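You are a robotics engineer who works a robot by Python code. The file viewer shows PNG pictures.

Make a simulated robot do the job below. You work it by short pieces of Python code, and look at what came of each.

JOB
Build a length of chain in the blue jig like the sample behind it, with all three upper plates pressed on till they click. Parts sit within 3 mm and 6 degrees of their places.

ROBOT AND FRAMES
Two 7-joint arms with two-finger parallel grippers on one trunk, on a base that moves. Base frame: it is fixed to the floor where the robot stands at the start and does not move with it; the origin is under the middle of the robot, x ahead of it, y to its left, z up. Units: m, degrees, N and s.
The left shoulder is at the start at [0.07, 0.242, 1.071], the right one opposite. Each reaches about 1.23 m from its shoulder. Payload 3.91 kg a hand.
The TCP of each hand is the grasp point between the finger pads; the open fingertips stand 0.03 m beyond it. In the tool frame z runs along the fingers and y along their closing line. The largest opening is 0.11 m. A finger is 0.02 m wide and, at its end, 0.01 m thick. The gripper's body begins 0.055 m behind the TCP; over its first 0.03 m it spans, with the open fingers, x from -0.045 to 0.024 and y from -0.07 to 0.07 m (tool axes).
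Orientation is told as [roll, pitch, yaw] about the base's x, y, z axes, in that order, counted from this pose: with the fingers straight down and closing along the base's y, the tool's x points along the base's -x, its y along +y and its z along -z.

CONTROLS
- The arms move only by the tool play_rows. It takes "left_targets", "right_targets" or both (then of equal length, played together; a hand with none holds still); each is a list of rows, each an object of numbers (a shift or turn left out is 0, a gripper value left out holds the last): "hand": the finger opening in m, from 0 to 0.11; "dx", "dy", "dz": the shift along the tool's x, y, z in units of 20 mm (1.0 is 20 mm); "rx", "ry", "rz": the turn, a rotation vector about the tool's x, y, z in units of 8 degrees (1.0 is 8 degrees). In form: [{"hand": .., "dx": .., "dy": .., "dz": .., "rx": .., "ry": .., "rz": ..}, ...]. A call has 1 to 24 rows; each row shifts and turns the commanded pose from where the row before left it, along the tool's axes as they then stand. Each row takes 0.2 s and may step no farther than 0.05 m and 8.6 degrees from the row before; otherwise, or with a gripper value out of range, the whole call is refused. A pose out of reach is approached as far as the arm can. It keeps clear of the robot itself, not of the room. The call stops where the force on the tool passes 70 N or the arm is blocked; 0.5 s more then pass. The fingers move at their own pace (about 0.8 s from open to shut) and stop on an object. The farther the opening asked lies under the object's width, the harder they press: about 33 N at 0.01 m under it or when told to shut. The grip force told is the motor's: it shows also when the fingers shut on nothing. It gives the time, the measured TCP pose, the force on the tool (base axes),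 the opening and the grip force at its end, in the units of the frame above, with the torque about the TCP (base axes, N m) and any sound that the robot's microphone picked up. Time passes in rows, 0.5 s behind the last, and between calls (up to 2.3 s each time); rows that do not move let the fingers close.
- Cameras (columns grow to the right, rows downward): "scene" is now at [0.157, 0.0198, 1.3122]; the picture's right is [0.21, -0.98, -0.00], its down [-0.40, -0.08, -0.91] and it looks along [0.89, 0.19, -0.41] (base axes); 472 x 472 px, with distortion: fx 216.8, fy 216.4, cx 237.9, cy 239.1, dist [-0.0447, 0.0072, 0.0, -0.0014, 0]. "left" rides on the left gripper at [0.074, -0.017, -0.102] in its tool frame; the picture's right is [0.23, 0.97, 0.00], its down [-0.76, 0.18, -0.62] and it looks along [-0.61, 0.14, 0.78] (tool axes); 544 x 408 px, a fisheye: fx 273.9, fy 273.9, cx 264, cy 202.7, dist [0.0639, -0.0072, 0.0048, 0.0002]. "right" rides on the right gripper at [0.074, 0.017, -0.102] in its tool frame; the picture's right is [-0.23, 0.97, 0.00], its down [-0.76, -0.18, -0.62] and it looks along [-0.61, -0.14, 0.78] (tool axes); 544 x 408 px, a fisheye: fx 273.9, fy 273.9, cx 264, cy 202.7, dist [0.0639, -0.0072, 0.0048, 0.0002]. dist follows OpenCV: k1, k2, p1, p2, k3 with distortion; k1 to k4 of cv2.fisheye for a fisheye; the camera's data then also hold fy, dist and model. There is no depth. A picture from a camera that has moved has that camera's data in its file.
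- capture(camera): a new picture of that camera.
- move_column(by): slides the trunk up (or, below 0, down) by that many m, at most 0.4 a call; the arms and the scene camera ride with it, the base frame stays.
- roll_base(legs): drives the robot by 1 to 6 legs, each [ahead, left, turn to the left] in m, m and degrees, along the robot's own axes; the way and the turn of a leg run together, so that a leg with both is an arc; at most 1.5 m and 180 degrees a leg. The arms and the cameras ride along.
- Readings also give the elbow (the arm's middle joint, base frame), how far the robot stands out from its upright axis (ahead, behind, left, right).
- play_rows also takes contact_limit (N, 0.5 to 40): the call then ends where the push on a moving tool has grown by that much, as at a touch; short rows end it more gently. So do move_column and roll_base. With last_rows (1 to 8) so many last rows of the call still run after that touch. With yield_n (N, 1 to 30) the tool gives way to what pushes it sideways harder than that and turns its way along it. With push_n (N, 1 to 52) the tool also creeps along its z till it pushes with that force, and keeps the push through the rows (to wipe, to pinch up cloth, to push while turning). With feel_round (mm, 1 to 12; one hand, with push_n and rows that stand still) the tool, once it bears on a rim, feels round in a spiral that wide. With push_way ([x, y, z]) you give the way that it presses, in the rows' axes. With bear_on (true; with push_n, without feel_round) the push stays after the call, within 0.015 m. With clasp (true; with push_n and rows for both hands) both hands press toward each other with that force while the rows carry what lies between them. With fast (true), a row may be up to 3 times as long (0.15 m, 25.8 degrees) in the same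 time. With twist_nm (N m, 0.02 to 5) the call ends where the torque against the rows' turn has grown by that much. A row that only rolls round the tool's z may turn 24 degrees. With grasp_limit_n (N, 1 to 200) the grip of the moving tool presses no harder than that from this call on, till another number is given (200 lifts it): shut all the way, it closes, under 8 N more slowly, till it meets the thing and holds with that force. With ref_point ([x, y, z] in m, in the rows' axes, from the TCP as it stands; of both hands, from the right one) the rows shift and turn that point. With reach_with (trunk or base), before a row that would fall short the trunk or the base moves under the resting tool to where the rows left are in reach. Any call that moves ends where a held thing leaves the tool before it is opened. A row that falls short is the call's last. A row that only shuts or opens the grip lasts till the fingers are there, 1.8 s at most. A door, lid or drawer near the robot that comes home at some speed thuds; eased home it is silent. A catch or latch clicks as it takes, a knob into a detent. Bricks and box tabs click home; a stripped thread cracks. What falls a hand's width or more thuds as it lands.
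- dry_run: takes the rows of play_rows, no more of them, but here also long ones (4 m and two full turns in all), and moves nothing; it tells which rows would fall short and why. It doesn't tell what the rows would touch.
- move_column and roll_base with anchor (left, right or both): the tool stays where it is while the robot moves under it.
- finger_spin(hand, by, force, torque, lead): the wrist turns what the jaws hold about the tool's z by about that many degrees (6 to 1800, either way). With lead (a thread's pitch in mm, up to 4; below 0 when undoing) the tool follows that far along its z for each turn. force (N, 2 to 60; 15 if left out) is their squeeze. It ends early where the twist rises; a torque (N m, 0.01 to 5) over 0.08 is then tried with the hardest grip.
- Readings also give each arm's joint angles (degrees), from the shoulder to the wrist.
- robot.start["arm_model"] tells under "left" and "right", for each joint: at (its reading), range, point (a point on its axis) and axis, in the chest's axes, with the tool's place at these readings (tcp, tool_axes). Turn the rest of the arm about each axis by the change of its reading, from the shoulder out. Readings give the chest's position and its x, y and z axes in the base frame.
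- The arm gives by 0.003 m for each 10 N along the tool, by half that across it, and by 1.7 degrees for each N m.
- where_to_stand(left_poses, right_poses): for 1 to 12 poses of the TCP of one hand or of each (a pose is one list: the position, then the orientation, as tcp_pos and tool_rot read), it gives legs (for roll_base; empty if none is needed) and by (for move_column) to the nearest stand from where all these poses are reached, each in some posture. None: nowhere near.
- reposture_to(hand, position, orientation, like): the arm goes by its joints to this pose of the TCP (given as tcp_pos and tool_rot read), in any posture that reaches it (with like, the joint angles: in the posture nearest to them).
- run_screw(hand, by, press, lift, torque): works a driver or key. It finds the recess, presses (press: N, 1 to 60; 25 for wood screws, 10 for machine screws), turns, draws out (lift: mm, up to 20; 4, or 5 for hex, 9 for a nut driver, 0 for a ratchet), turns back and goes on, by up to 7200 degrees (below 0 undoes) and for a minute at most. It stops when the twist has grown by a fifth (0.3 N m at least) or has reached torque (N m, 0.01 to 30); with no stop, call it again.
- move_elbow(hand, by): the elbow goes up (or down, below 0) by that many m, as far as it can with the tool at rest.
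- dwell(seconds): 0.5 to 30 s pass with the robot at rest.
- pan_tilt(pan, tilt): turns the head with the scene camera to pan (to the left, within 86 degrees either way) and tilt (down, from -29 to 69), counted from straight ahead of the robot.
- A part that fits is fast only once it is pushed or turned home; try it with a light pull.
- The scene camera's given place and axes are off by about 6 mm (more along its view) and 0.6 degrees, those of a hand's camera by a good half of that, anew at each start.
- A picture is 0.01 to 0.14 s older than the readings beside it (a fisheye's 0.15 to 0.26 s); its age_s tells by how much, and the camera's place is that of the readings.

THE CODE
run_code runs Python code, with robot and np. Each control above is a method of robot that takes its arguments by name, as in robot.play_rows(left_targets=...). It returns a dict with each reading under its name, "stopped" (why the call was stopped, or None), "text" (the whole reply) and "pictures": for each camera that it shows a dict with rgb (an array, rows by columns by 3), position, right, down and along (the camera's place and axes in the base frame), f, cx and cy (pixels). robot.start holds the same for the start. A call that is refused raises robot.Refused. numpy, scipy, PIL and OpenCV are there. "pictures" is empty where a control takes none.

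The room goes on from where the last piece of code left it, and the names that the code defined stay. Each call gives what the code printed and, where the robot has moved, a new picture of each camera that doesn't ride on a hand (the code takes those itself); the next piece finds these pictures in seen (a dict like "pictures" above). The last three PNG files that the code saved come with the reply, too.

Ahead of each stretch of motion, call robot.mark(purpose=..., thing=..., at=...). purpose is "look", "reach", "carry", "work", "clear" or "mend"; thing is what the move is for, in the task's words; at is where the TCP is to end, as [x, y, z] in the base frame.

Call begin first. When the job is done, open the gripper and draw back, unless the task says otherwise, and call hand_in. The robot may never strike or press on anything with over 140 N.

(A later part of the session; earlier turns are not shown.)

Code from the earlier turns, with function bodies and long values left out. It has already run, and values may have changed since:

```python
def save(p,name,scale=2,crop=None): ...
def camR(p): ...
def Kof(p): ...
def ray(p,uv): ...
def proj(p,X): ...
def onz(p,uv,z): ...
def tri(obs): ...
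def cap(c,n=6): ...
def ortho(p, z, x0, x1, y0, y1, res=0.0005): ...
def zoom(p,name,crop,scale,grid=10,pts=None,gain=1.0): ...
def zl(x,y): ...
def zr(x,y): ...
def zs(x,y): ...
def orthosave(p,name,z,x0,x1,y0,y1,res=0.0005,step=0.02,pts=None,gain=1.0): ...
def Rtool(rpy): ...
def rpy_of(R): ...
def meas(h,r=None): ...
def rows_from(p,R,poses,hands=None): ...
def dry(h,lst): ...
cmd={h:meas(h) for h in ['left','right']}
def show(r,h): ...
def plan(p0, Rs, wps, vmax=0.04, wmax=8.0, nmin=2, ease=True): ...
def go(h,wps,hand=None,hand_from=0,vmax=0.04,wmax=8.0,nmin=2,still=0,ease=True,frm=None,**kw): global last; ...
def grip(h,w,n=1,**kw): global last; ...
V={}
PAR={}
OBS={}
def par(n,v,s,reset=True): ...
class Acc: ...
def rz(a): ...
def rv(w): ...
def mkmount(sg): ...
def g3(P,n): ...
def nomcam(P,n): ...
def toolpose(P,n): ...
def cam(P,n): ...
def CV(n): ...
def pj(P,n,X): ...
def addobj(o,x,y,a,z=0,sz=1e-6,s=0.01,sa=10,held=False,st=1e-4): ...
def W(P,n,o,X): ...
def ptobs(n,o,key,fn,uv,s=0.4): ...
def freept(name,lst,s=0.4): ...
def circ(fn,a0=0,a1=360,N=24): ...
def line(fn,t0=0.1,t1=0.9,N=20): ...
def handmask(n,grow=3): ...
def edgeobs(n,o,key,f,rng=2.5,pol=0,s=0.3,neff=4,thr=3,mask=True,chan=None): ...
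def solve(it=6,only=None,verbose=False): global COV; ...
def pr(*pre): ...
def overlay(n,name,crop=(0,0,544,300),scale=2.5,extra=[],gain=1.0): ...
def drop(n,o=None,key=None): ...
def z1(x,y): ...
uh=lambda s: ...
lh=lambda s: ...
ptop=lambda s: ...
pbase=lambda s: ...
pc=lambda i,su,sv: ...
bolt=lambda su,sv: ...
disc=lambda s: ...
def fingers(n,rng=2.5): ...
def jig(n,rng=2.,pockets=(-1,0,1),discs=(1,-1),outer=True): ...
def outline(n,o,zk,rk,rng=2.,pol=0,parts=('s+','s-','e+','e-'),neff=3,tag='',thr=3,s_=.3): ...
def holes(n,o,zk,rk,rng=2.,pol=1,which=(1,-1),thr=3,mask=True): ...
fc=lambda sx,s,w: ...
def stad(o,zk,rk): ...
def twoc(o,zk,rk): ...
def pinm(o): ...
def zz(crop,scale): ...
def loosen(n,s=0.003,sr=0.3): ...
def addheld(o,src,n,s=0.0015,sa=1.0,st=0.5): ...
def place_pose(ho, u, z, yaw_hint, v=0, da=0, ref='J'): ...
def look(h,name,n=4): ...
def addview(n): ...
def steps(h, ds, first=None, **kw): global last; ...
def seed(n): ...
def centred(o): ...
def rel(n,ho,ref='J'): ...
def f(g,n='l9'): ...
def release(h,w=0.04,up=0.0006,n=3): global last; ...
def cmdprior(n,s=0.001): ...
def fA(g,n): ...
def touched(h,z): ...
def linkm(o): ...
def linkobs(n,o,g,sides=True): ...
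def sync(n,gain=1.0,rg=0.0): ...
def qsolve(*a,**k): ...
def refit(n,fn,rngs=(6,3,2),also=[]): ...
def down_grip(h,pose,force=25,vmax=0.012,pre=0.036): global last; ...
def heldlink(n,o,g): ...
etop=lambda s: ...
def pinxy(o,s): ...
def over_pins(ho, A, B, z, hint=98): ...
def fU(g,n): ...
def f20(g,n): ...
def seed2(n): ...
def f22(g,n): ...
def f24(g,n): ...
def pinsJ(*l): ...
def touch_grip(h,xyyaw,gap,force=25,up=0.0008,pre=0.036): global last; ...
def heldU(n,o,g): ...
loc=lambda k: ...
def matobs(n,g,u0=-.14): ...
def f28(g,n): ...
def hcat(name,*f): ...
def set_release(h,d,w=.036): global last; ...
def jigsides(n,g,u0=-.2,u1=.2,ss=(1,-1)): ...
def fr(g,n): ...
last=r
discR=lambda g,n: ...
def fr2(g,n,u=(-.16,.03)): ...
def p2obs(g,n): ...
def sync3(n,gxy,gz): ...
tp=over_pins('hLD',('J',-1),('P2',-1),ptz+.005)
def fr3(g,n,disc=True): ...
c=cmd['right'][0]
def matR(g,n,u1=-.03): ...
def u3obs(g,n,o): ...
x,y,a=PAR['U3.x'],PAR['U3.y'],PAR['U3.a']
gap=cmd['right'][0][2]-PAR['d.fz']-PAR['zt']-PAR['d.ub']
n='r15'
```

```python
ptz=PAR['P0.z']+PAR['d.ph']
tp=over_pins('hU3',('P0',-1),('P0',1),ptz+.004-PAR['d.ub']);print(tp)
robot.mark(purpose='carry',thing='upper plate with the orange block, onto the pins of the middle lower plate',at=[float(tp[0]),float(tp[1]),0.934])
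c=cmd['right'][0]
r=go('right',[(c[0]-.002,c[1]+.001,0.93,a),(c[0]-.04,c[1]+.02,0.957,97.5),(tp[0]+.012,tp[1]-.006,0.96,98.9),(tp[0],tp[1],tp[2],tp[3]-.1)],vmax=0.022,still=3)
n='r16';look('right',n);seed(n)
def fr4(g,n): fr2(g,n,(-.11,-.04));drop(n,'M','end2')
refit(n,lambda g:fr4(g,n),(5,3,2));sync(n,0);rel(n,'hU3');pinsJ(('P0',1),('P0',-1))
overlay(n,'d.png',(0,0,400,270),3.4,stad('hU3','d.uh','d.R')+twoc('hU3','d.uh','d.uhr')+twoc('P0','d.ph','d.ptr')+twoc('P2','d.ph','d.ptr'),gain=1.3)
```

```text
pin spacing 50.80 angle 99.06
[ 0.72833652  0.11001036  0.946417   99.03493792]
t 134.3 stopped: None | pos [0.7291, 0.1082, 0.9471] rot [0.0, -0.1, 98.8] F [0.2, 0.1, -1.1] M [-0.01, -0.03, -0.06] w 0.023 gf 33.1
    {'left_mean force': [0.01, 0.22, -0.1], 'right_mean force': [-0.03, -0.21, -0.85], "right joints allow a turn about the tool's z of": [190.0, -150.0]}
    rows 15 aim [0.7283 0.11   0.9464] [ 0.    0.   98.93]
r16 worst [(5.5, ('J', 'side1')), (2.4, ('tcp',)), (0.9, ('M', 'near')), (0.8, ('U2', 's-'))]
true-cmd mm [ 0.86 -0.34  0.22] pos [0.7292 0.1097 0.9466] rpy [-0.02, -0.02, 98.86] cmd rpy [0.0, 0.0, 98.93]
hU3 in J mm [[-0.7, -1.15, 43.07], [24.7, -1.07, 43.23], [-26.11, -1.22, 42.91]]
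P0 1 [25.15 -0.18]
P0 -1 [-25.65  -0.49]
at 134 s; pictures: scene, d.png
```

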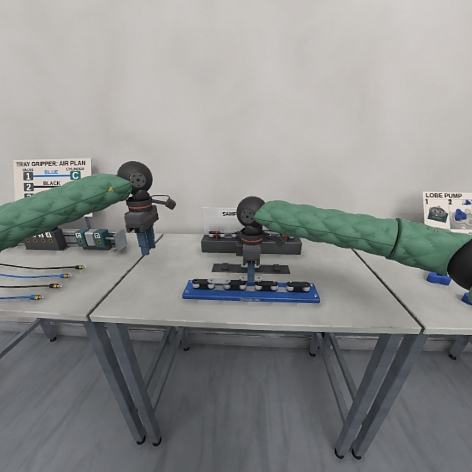

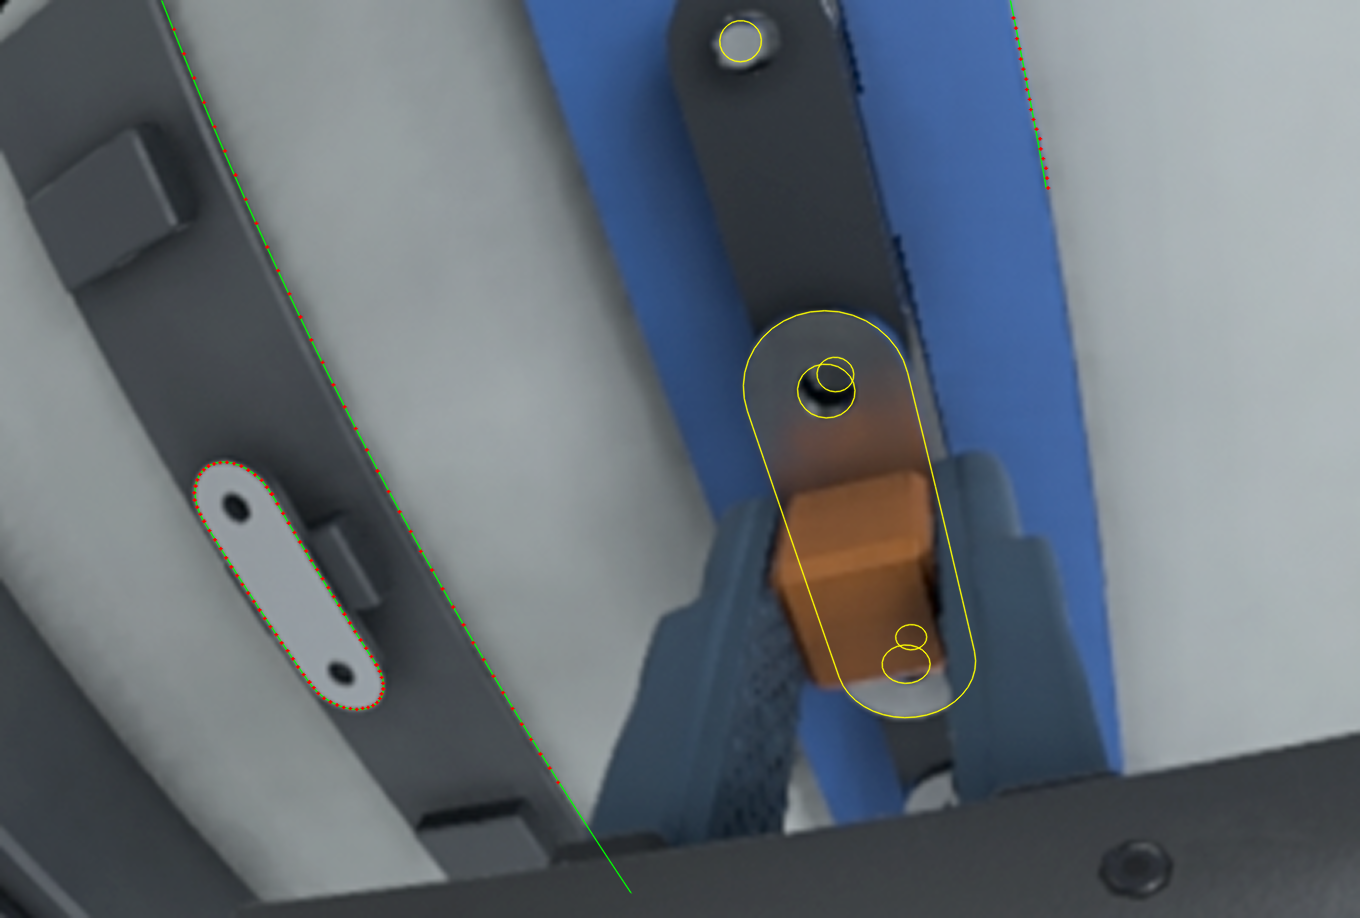

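```python
sync3(n,.9,.8)
r=steps('right',[.001,.001,.0015]+[.0012]*10,first=(tp[0]-.0001,tp[1],tp[3]),contact_limit=6)
n='r17';look('right',n)
seed2(n);refit(n,lambda g:fr4(g,n),(5,3,2));sync(n,0);Y=rel(n,'hU3');print('plate bottom over link top',1000*(Y[0,2]+PAR['d.ub']-PAR['P1.z']-PAR['d.t']-PAR['d.lh']))
overlay(n,'/tmp/t1.png',(200,60,320,245),5.5,stad('hU3','d.uh','d.R')+twoc('hU3','d.uh','d.uhr')+twoc('P0','d.ph','d.ptr'),gain=1.5);zoom(V[n],'/tmp/t2.png',(200,60,320,245),5.5,gain=1.5);hcat('c.png','/tmp/t1.png','/tmp/t2.png')
```

```text
true-cmd [ 0.86 -0.34  0.22]
t 137.6 stopped: stopped in row 13 (right hand): the force on the tool changed by as much as was asked; the commanded pose now lies on the row's line, as far along as the tool got | pos [0.7279, 0.1099, 0.9345] rot [0.1, -0.1, 98.9] F [-0.3, 2.8, -2.6] M [0.01, -0.01, 0.0] w 0.023 gf 32.8
    {"right joints allow a turn about the tool's z of": [190.0, -150.0], 'heard': 'snap', 'stopped in row 13 (right hand)': "the force on the tool changed by as much as was asked; the commanded pose now lies on the row's line, as far along as the tool got"}
   aim [0.7282 0.11   0.9311]
r17 worst [(6.1, ('J', 'side1')), (1.1, ('tcp',)), (0.7, ('U2', 'e+')), (0.7, ('U2', 's-'))]
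true-cmd mm [-0.48 -0.28 -0.82] pos [0.7278 0.1097 0.9337] rpy [0.01, -0.09, 98.92] cmd rpy [0.0, 0.0, 99.03]
hU3 in J mm [[-0.37, 0.29, 30.11], [25.03, 0.39, 30.31], [-25.77, 0.19, 29.92]]
plate bottom over link top -0.343199050427092
at 138 s; pictures: scene, c.png
```

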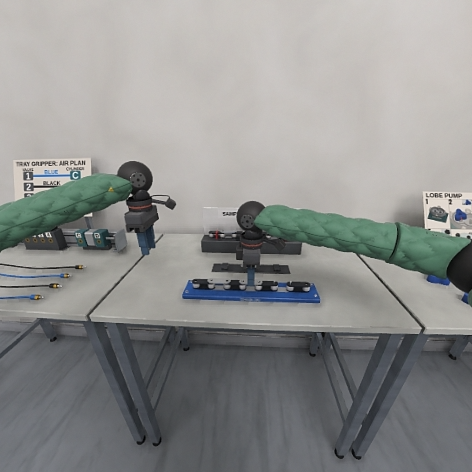

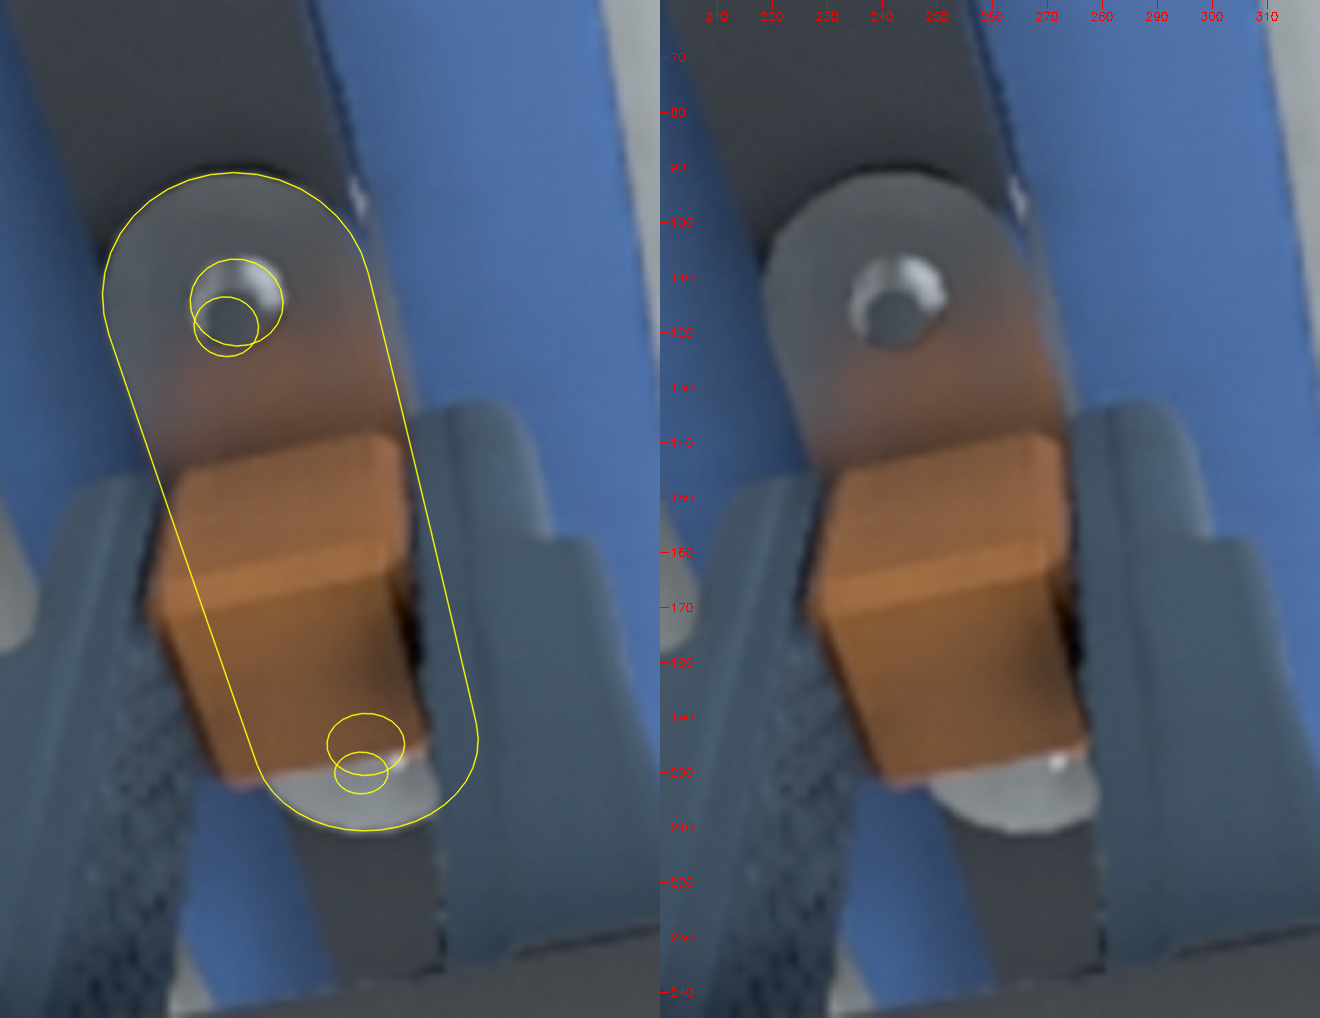

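```python
robot.mark(purpose='work',thing='upper plate with the orange block, pressed on till it clicks',at=[float(tp[0]),float(tp[1]),0.934])
cmd['right']=(np.r_[cmd['right'][0][:2],toolpose(PAR,n)[0][2]+.001],cmd['right'][1])
r=steps('right',[.003,.003,.002,0,-.004,-.0035,-.0015,0,0])
n='r18';look('right',n)
seed(n);refit(n,lambda g:fr4(g,n),(4,3,2));sync(n,0);Y=rel(n,'hU3')
zoom(V['r17'],'/tmp/t1.png',(200,0,320,245),5,gain=1.5);zoom(V[n],'/tmp/t2.png',(200,0,320,245),5,gain=1.5);hcat('c.png','/tmp/t1.png','/tmp/t2.png')
```

```text
t 139.6 stopped: None | pos [0.7281, 0.1099, 0.9348] rot [0.0, -0.1, 98.9] F [0.1, 0.8, -3.6] M [0.09, -0.01, 0.02] w 0.023 gf 33.3
    {'left_mean force': [-0.24, 0.1, 0.38], 'right_mean force': [0.2, 1.58, -3.29], "right joints allow a turn about the tool's z of": [190.0, -150.0]}
   aim [0.7282 0.11   0.9357]
r18 worst [(5.8, ('J', 'side1')), (1.2, ('U2', 'e+')), (0.8, ('U2', 's-')), (0.8, ('tcp',))]
true-cmd mm [ 0.04 -0.25 -1.75] pos [0.7283 0.1098 0.9339] rpy [-0.05, -0.11, 98.93] cmd rpy [0.0, 0.0, 99.03]
hU3 in J mm [[-0.4, -0.28, 30.37], [25.0, -0.17, 30.57], [-25.8, -0.39, 30.16]]
at 140 s; pictures: scene, c.png
```

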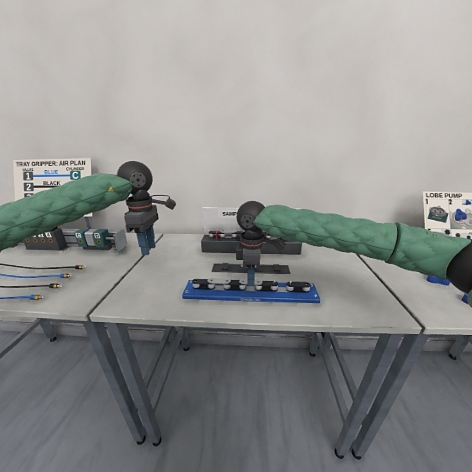

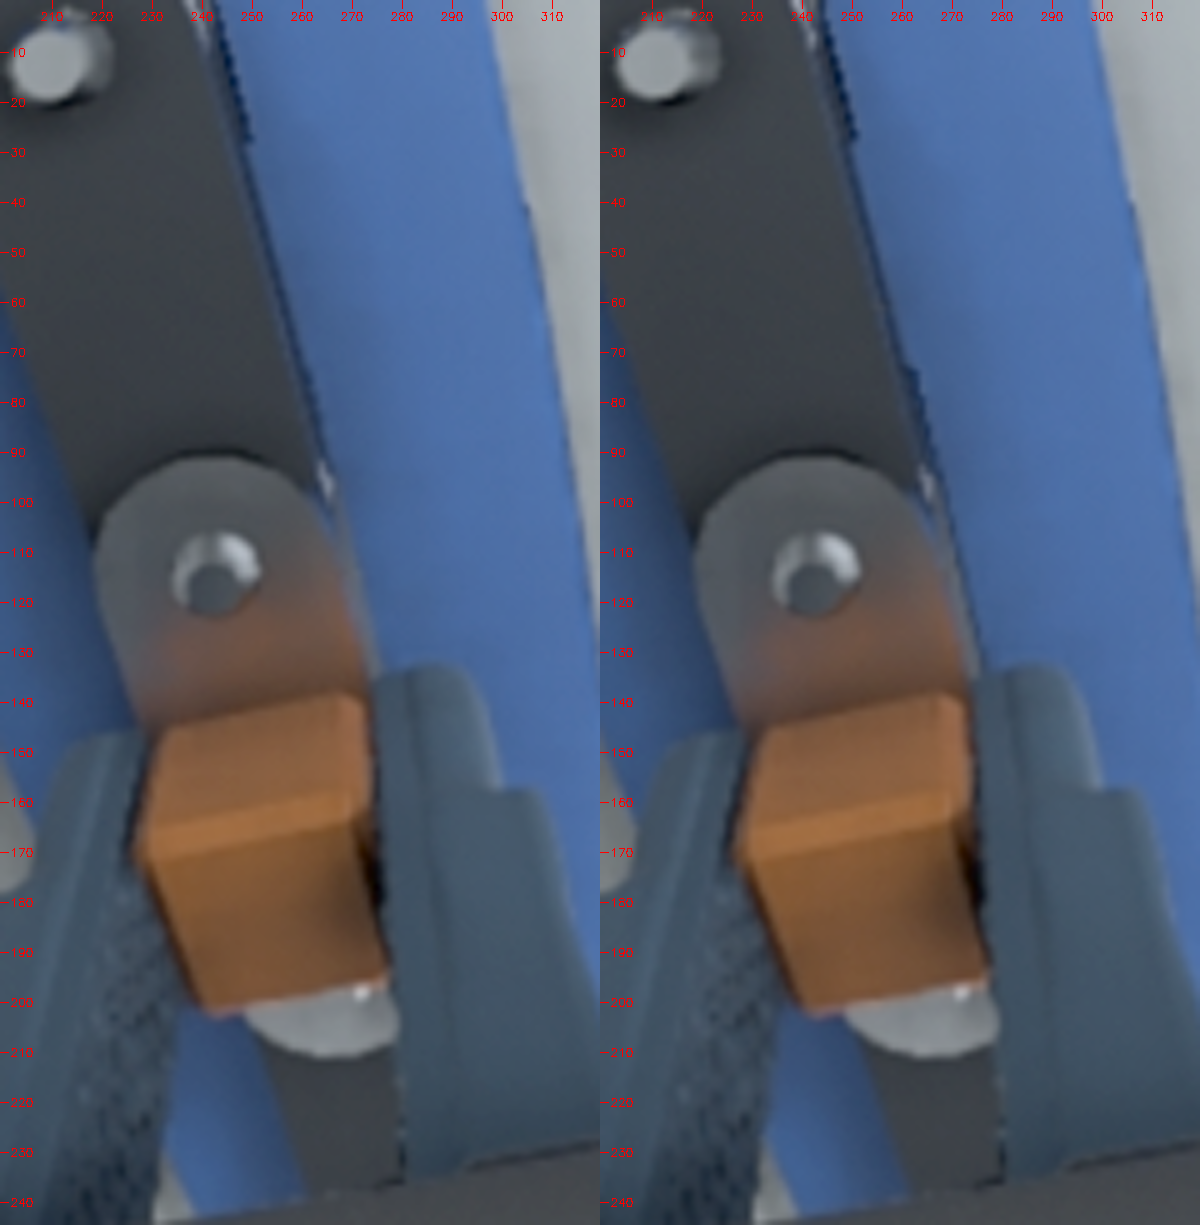

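```python
robot.mark(purpose='clear',thing='upper plate with the orange block',at=list(map(float,cmd['right'][0]+[0,0,.04])))
set_release('right',.0022,.038)
x,y,a=PAR['U2.x'],PAR['U2.y'],PAR['U2.a']
robot.mark(purpose='reach',thing='second plain upper plate',at=[x,y,0.904])
c=cmd['right'][0]
r=go('right',[(c[0],c[1],0.969,99),(c[0]+.02,c[1]+.003,0.982,99),(c[0]+.06,c[1]+.01,0.979,98.9),(x-.008,y-.001,0.942,a),(x,y,0.914,a)],vmax=0.028,still=2)
n='r19';look('right',n);seed(n)
def matM(g,n):
    matR(g,n,.1);drop(n,'M','end2')
refit(n,lambda g:(holes(n,'U2','d.uh','d.uhr',rng=g),matM(g,n)),(5,3,2));sync(n,0)
overlay(n,'d.png',(0,0,544,300),2.6,stad('U2','d.uh','d.R')+twoc('P2','d.ph','d.ptr')+twoc('P0','d.ph','d.ptr')+twoc('P1','d.ph','d.ptr'),gain=1.3)
```

```text
t 140.7 stopped: None | pos [0.7283, 0.108, 0.933] rot [0.1, 0.0, 98.9] F [-0.3, -0.9, -0.1] M [0.01, -0.01, 0.04] w 0.0381 gf 0.0
    {'left_mean force': [0.05, 0.07, -0.13], 'right_mean force': [0.07, 0.92, -0.28], "right joints allow a turn about the tool's z of": [190.0, -150.0]}
t 143.2 stopped: None | pos [0.8743, 0.1321, 0.9143] rot [0.1, 0.0, 98.9] F [0.1, -0.7, 1.0] M [-0.01, 0.0, -0.04] w 0.0381 gf 0.1
    {'left_mean force': [0.37, -0.44, -0.07], 'right_mean force': [0.7, 0.13, -0.51], "right joints allow a turn about the tool's z of": [210.0, -130.0]}
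    rows 12 aim [0.8762 0.133  0.914 ] [ 0.    0.   98.72]
r19 worst [(2.8, ('U2', 'H1')), (2.0, ('tcp',)), (1.2, ('U2', 'H-1')), (0.1, ('M', 'near'))]
true-cmd mm [-1.2  -1.01 -0.9 ] pos [0.875  0.132  0.9131] rpy [0.11, -0.06, 98.98] cmd rpy [0.0, 0.0, 98.72]
at 143 s; pictures: scene, d.png
```

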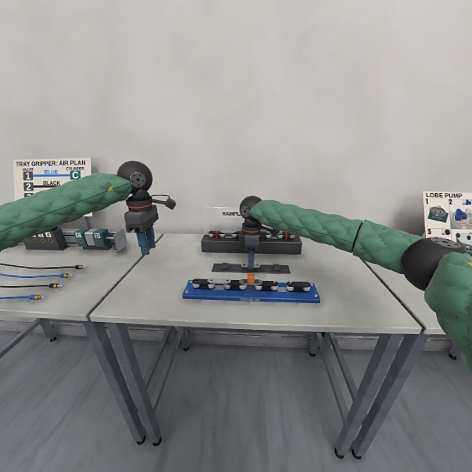

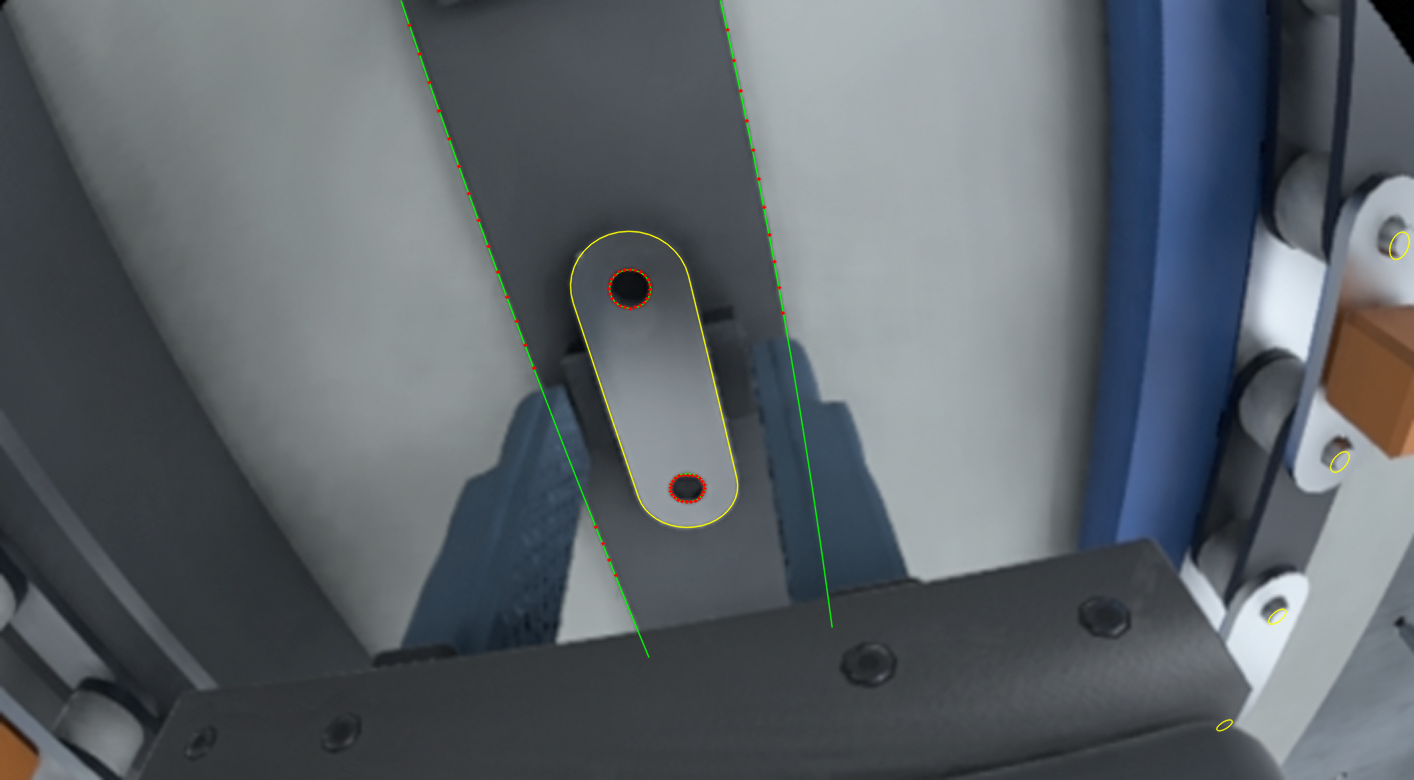

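```python
sync3(n,.7,.7)
gap=cmd['right'][0][2]-PAR['d.fz']-PAR['zt']-PAR['d.ub'];print(gap)
touch_grip('right',(x,y,a),gap,force=200,pre=.03)
n='r20';look('right',n);seed(n);cmdprior(n)
UP=[]
refit(n,lambda g:matM(g,n),(4,2,2))
addheld('hU2','U2',n);centred('hU2')
OBS[(n,'hU2','same')]=lambda P:np.array([((W(P,'r20','hU2',[0,0,0])-W(P,'r20','U2',[0,0,0]))@rz(P['U2.a']))[0,0]/.0003])
refit(n,lambda g:holes(n,'hU2','d.uh','d.uhr',rng=g,mask=False),(3,2,2),['hU2.']);pr('hU2.');sync(n,.5,0)
overlay(n,'c.png',(200,60,320,245),6,stad('hU2','d.uh','d.R'),gain=1.5)
assert abs(last['right_grip_width']-.023)<.001
tp=over_pins('hU2',('P2',-1),('P2',1),ptz+.004-PAR['d.ub']);print(tp)
robot.mark(purpose='carry',thing='second plain upper plate, onto the pins of the right lower plate',at=[float(tp[0]),float(tp[1]),0.934])
c=cmd['right'][0]
r=go('right',[(c[0]-.001,c[1]-.002,0.93,a),(c[0]-.03,c[1]-.035,0.957,a),(tp[0]+.011,tp[1]+.007,0.96,98.4),(tp[0],tp[1],tp[2],tp[3])],vmax=0.022,still=3)
n='r21';look('right',n);seed(n)
def fr5(g,n): fr2(g,n,(-.2,-.04))
refit(n,lambda g:fr5(g,n),(5,3,2));sync(n,0);rel(n,'hU2');pinsJ(('P2',1),('P2',-1))
overlay(n,'d.png',(0,0,400,270),3.4,stad('hU2','d.uh','d.R')+twoc('hU2','d.uh','d.uhr')+twoc('P0','d.ph','d.ptr')+twoc('P2','d.ph','d.ptr')+[('J',circ(lambda P:(-3.5*P['d.p'],0,P['d.eh'],.0025),0,359.9))],gain=1.3)
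```

```text
true-cmd [-1.2  -1.01 -0.9 ]
0.010494183789733404
t 146.1 stopped: None | pos [0.8765, 0.1342, 0.9031] rot [0.1, -0.1, 98.8] F [0.1, 0.6, -0.8] M [0.02, 0.0, 0.01] w 0.0229 gf 33.1
    {"right joints allow a turn about the tool's z of": [210.0, -130.0], 'a touch in row 7; it went on from row 10': ''}
r20 worst [(1.8, ('tcp',)), (0.3, ('cmd',)), (0.1, ('M', 'far')), (0.1, ('M', 'near'))]
r20 worst [(1.8, ('hU2', 'H1')), (1.4, ('tcp',)), (1.0, ('cmd',)), (0.7, ('hU2', 'H-1'))]
hU2.x -1.04(0.25)  hU2.y 0.01(0.13)  hU2.a -0.01(0.16)  hU2.z -44.12(0.37)  hU2.tu -0.02(0.41)  hU2.tv -0.18(0.34)
true-cmd mm [0.17 0.9  0.45] pos [0.8764 0.1339 0.9041] rpy [0.09, -0.05, 98.88] cmd rpy [0.0, 0.0, 98.72]
pin spacing 50.80 angle 98.40
[7.43442482e-01 1.07737971e-02 9.46992750e-01 9.84156011e+01]
t 149.2 stopped: None | pos [0.7436, 0.0109, 0.9494] rot [0.0, 0.0, 98.3] F [0.9, -0.2, -1.4] M [0.01, -0.01, -0.01] w 0.0229 gf 32.6
    {'left_mean force': [0.0, 0.02, -0.2], 'right_mean force': [-0.46, -0.36, -0.24], "right joints allow a turn about the tool's z of": [190.0, -140.0]}
    rows 15 aim [0.7434 0.0108 0.947 ] [ 0.    0.   98.42]
r21 worst [(2.7, ('tcp',)), (1.4, ('J', 'side1')), (0.5, ('M', 'near')), (0.3, ('M', 'end2'))]
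true-cmd mm [-1.19  0.39  1.64] pos [0.7423 0.0112 0.9486] rpy [0.03, 0.06, 98.4] cmd rpy [0.0, 0.0, 98.42]
hU2 in J mm [[-100.96, 0.92, 44.49], [-75.56, 0.77, 44.54], [-126.36, 1.06, 44.43]]
P2 1 [-76.08  -0.36]
P2 -1 [-1.2688e+02 -8.0000e-02]
at 149 s; pictures: scene, c.png, d.png
```

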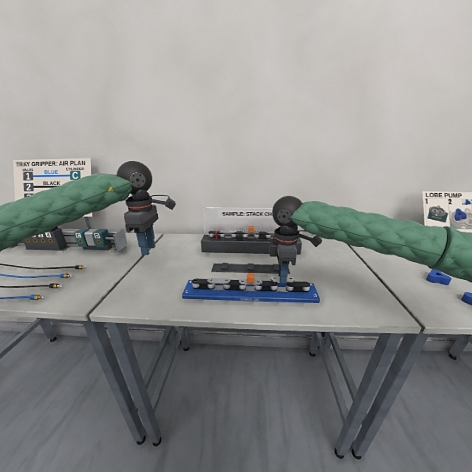

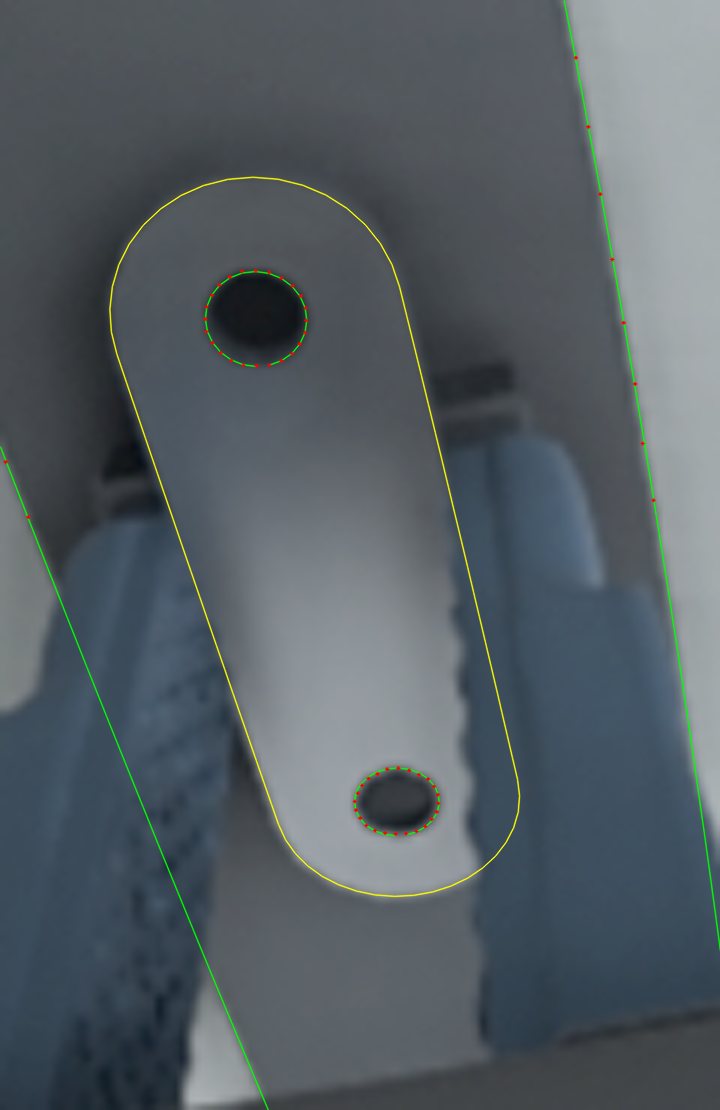

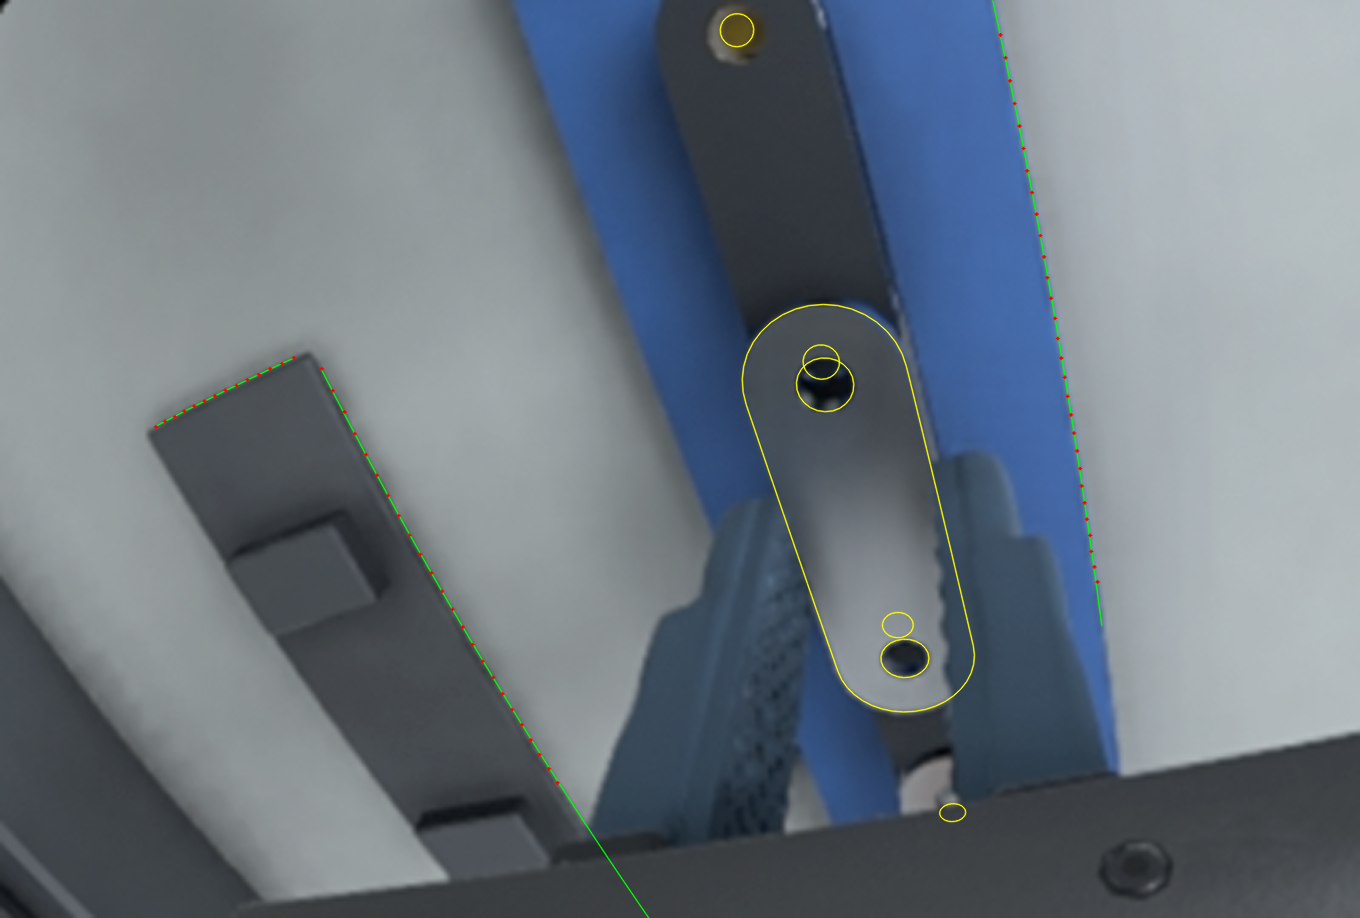

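```python
sync3(n,.45,.8)
r=steps('right',[.0015,.0015,.0015]+[.0012]*10,first=(tp[0],tp[1],tp[3]+.1),contact_limit=6)
n='r22';look('right',n)
seed2(n);refit(n,lambda g:fr5(g,n),(5,3,2));sync(n,0);Y=rel(n,'hU2');print('plate bottom over link top',1000*(Y[0,2]+PAR['d.ub']-PAR['P1.z']-PAR['d.t']-PAR['d.lh']))
overlay(n,'/tmp/t1.png',(200,60,320,245),5.5,stad('hU2','d.uh','d.R')+twoc('hU2','d.uh','d.uhr')+twoc('P2','d.ph','d.ptr'),gain=1.5);zoom(V[n],'/tmp/t2.png',(200,60,320,245),5.5,gain=1.5);hcat('c.png','/tmp/t1.png','/tmp/t2.png')
```

```text
true-cmd [-1.19  0.39  1.64]
t 152.3 stopped: stopped in row 13 (right hand): the force on the tool changed by as much as was asked; the commanded pose now lies on the row's line, as far along as the tool got | pos [0.7443, 0.0111, 0.9336] rot [0.0, 0.0, 98.3] F [-0.1, 0.3, -1.8] M [0.06, 0.03, -0.03] w 0.0229 gf 33.6
    {"right joints allow a turn about the tool's z of": [190.0, -140.0], 'heard': 'snap', 'stopped in row 13 (right hand)': "the force on the tool changed by as much as was asked; the commanded pose now lies on the row's line, as far along as the tool got"}
   aim [0.7434 0.0108 0.9318]
r22 worst [(3.0, ('J', 'side1')), (1.1, ('tcp',)), (0.2, ('M', 'end2')), (0.2, ('M', 'near'))]
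true-cmd mm [0.16 0.12 0.25] pos [0.7436 0.0109 0.9339] rpy [0.04, 0.05, 98.37] cmd rpy [0.0, 0.0, 98.52]
hU2 in J mm [[-101.42, -0.37, 29.71], [-76.02, -0.53, 29.77], [-126.82, -0.2, 29.65]]
plate bottom over link top -0.7471386176518234
at 152 s; pictures: scene, c.png
```

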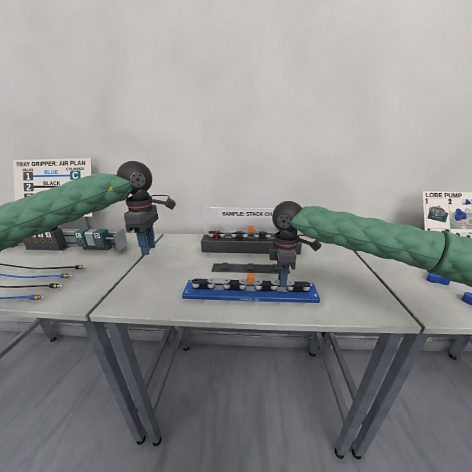

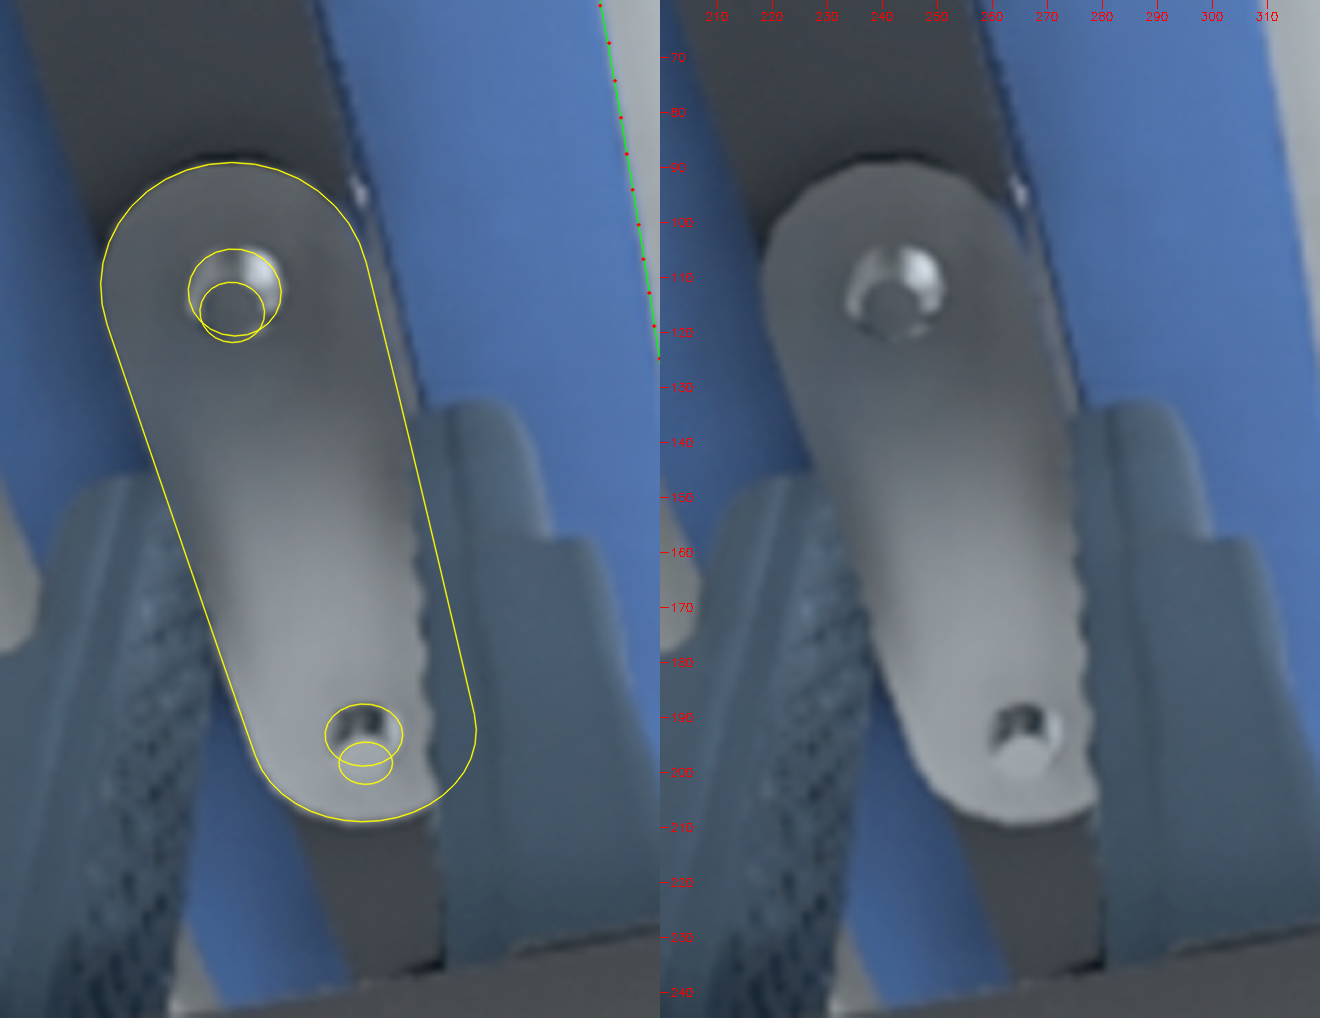

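```python
robot.mark(purpose='work',thing='second plain upper plate, pressed on till it clicks',at=[float(tp[0]),float(tp[1]),0.934])
cmd['right']=(np.r_[cmd['right'][0][:2],toolpose(PAR,n)[0][2]+.0007],cmd['right'][1])
r=steps('right',[.003,.003,.002,0,-.004,-.0035,-.0018,0,0])
n='r23';look('right',n)
seed(n);refit(n,lambda g:fr5(g,n),(4,3,2));sync(n,0);Y=rel(n,'hU2')
zoom(V['r22'],'/tmp/t1.png',(200,60,320,245),5,gain=1.5);zoom(V[n],'/tmp/t2.png',(200,60,320,245),5,gain=1.5);hcat('c.png','/tmp/t1.png','/tmp/t2.png')
```

```text
t 154.2 stopped: None | pos [0.7438, 0.0107, 0.9361] rot [0.0, 0.0, 98.3] F [-0.4, 1.6, -4.8] M [0.02, -0.01, 0.0] w 0.0229 gf 32.9
    {'left_mean force': [-0.07, -0.01, 0.29], 'right_mean force': [-0.4, 0.91, -4.11], "right joints allow a turn about the tool's z of": [190.0, -140.0]}
   aim [0.7434 0.0108 0.9359]
r23 worst [(3.5, ('J', 'side1')), (2.5, ('tcp',)), (0.2, ('M', 'end2')), (0.2, ('M', 'near'))]
true-cmd mm [ 0.44 -0.35 -0.91] pos [0.7439 0.0104 0.9349] rpy [0.01, 0.0, 98.45] cmd rpy [0.0, 0.0, 98.52]
hU2 in J mm [[-101.89, -0.6, 30.8], [-76.49, -0.73, 30.88], [-127.3, -0.48, 30.72]]
at 154 s; pictures: scene, c.png
```

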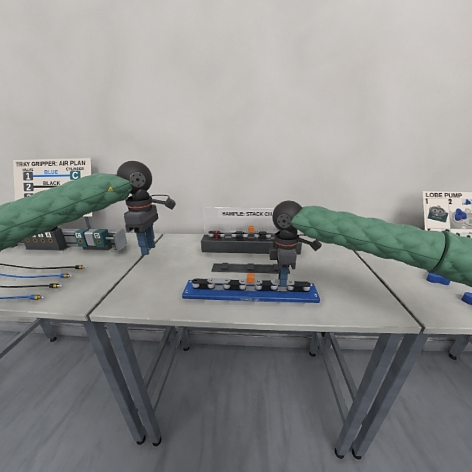

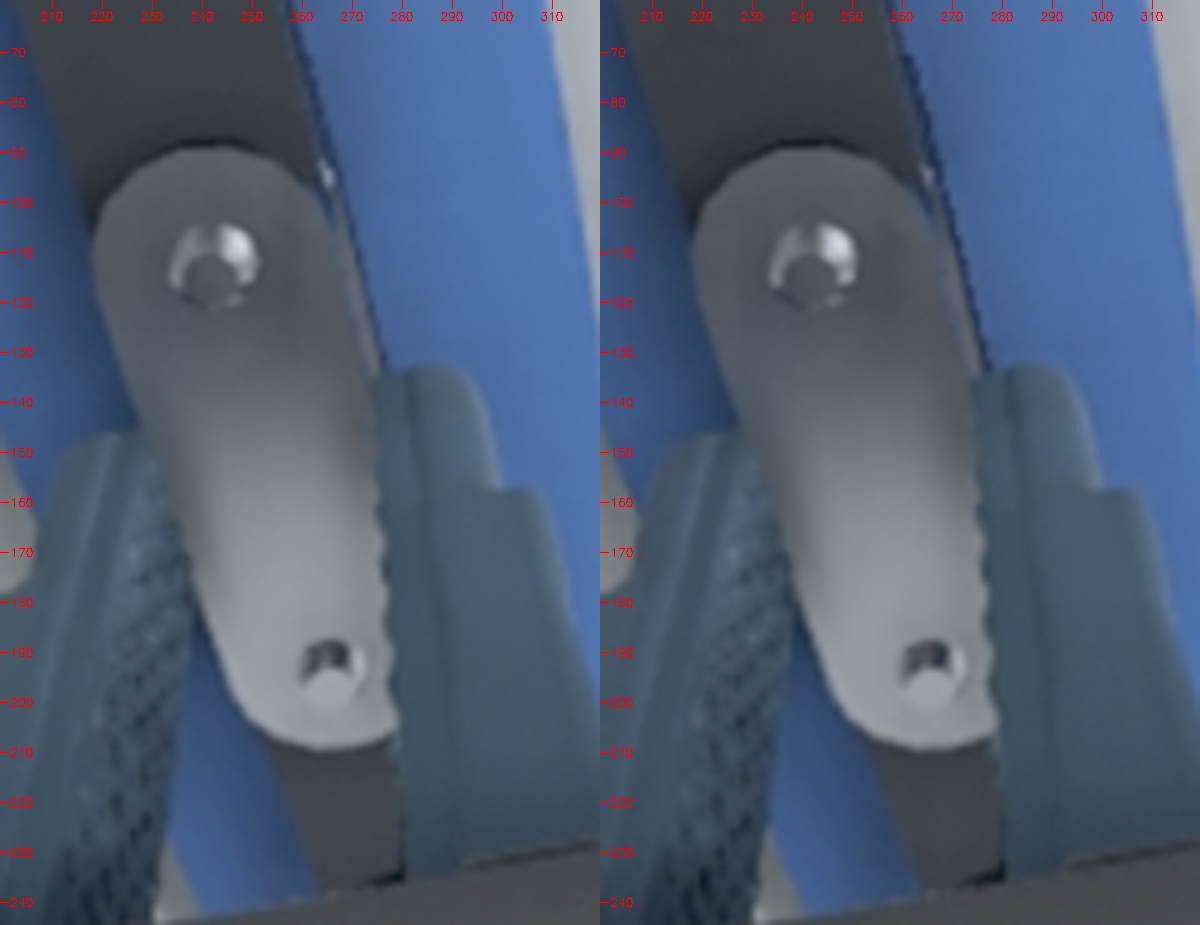

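```python
robot.mark(purpose='clear',thing='the finished chain',at=[0.69,-0.02,1.09])
set_release('right',.0028,.04)
c=cmd['right'][0]
r=go('right',[(c[0],c[1],0.965,98.5),(c[0]-.008,c[1]-.005,1.0,90),(0.69,-0.02,1.09,30)],vmax=0.035,still=2)
n='r24';look('right',n);seed(n);cmdprior(n)
S3=cap('scene',8);zoom(S3,'s.png',(170,195,330,310),8.5,grid=0)
chain=[]
for i in(-3,-1,1,3):
    X=W(PAR,None,'J',[i*PAR['d.p'],0,0])[0];addobj('FL%d'%i,X[0],X[1],PAR['J.a'],PAR['d.jh']+.0003,.002);chain+=stad('FL%d'%i,'d.lh','d.lR')
for i in(-2,0,2):
    X=W(PAR,None,'J',[i*PAR['d.p'],0,0])[0];addobj('FU%d'%i,X[0],X[1],PAR['J.a'],.030,.002);chain+=stad('FU%d'%i,'d.uh','d.R')
refit(n,lambda g:(matR(g,n,.14)),(3,2))
overlay(n,'d.png',(160,20,544,240),3.6,chain,gain=1.3)
zoom(V[n],'c.png',(160,20,544,240),3.6,grid=0,gain=1.3)
```

```text
t 155.3 stopped: None | pos [0.7442, 0.0099, 0.9336] rot [0.0, 0.1, 98.3] F [-0.2, -0.4, 0.1] M [0.02, -0.01, -0.01] w 0.0399 gf 0.0
    {'left_mean force': [0.2, 0.12, -0.22], 'right_mean force': [0.1, -0.26, -0.5], "right joints allow a turn about the tool's z of": [190.0, -140.0]}
t 158.1 stopped: None | pos [0.6907, -0.0198, 1.091] rot [-0.2, -0.1, 29.8] F [-0.5, -0.3, 0.0] M [0.01, -0.03, -0.01] w 0.0399 gf 0.1
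    {'left_mean force': [-0.05, 0.16, 0.2], 'right_mean force': [-0.14, -0.1, 0.14], "right joints allow a turn about the tool's z of": [130.0, -220.0]}
    rows 13 aim [ 0.69 -0.02  1.09] [ 0.  0. 30.]
r24 worst [(1.0, ('M', 'near')), (0.9, ('tcp',)), (0.8, ('cmd',)), (0.3, ('M', 'end2'))]
at 158 s; pictures: scene, s.png, d.png, c.png
```

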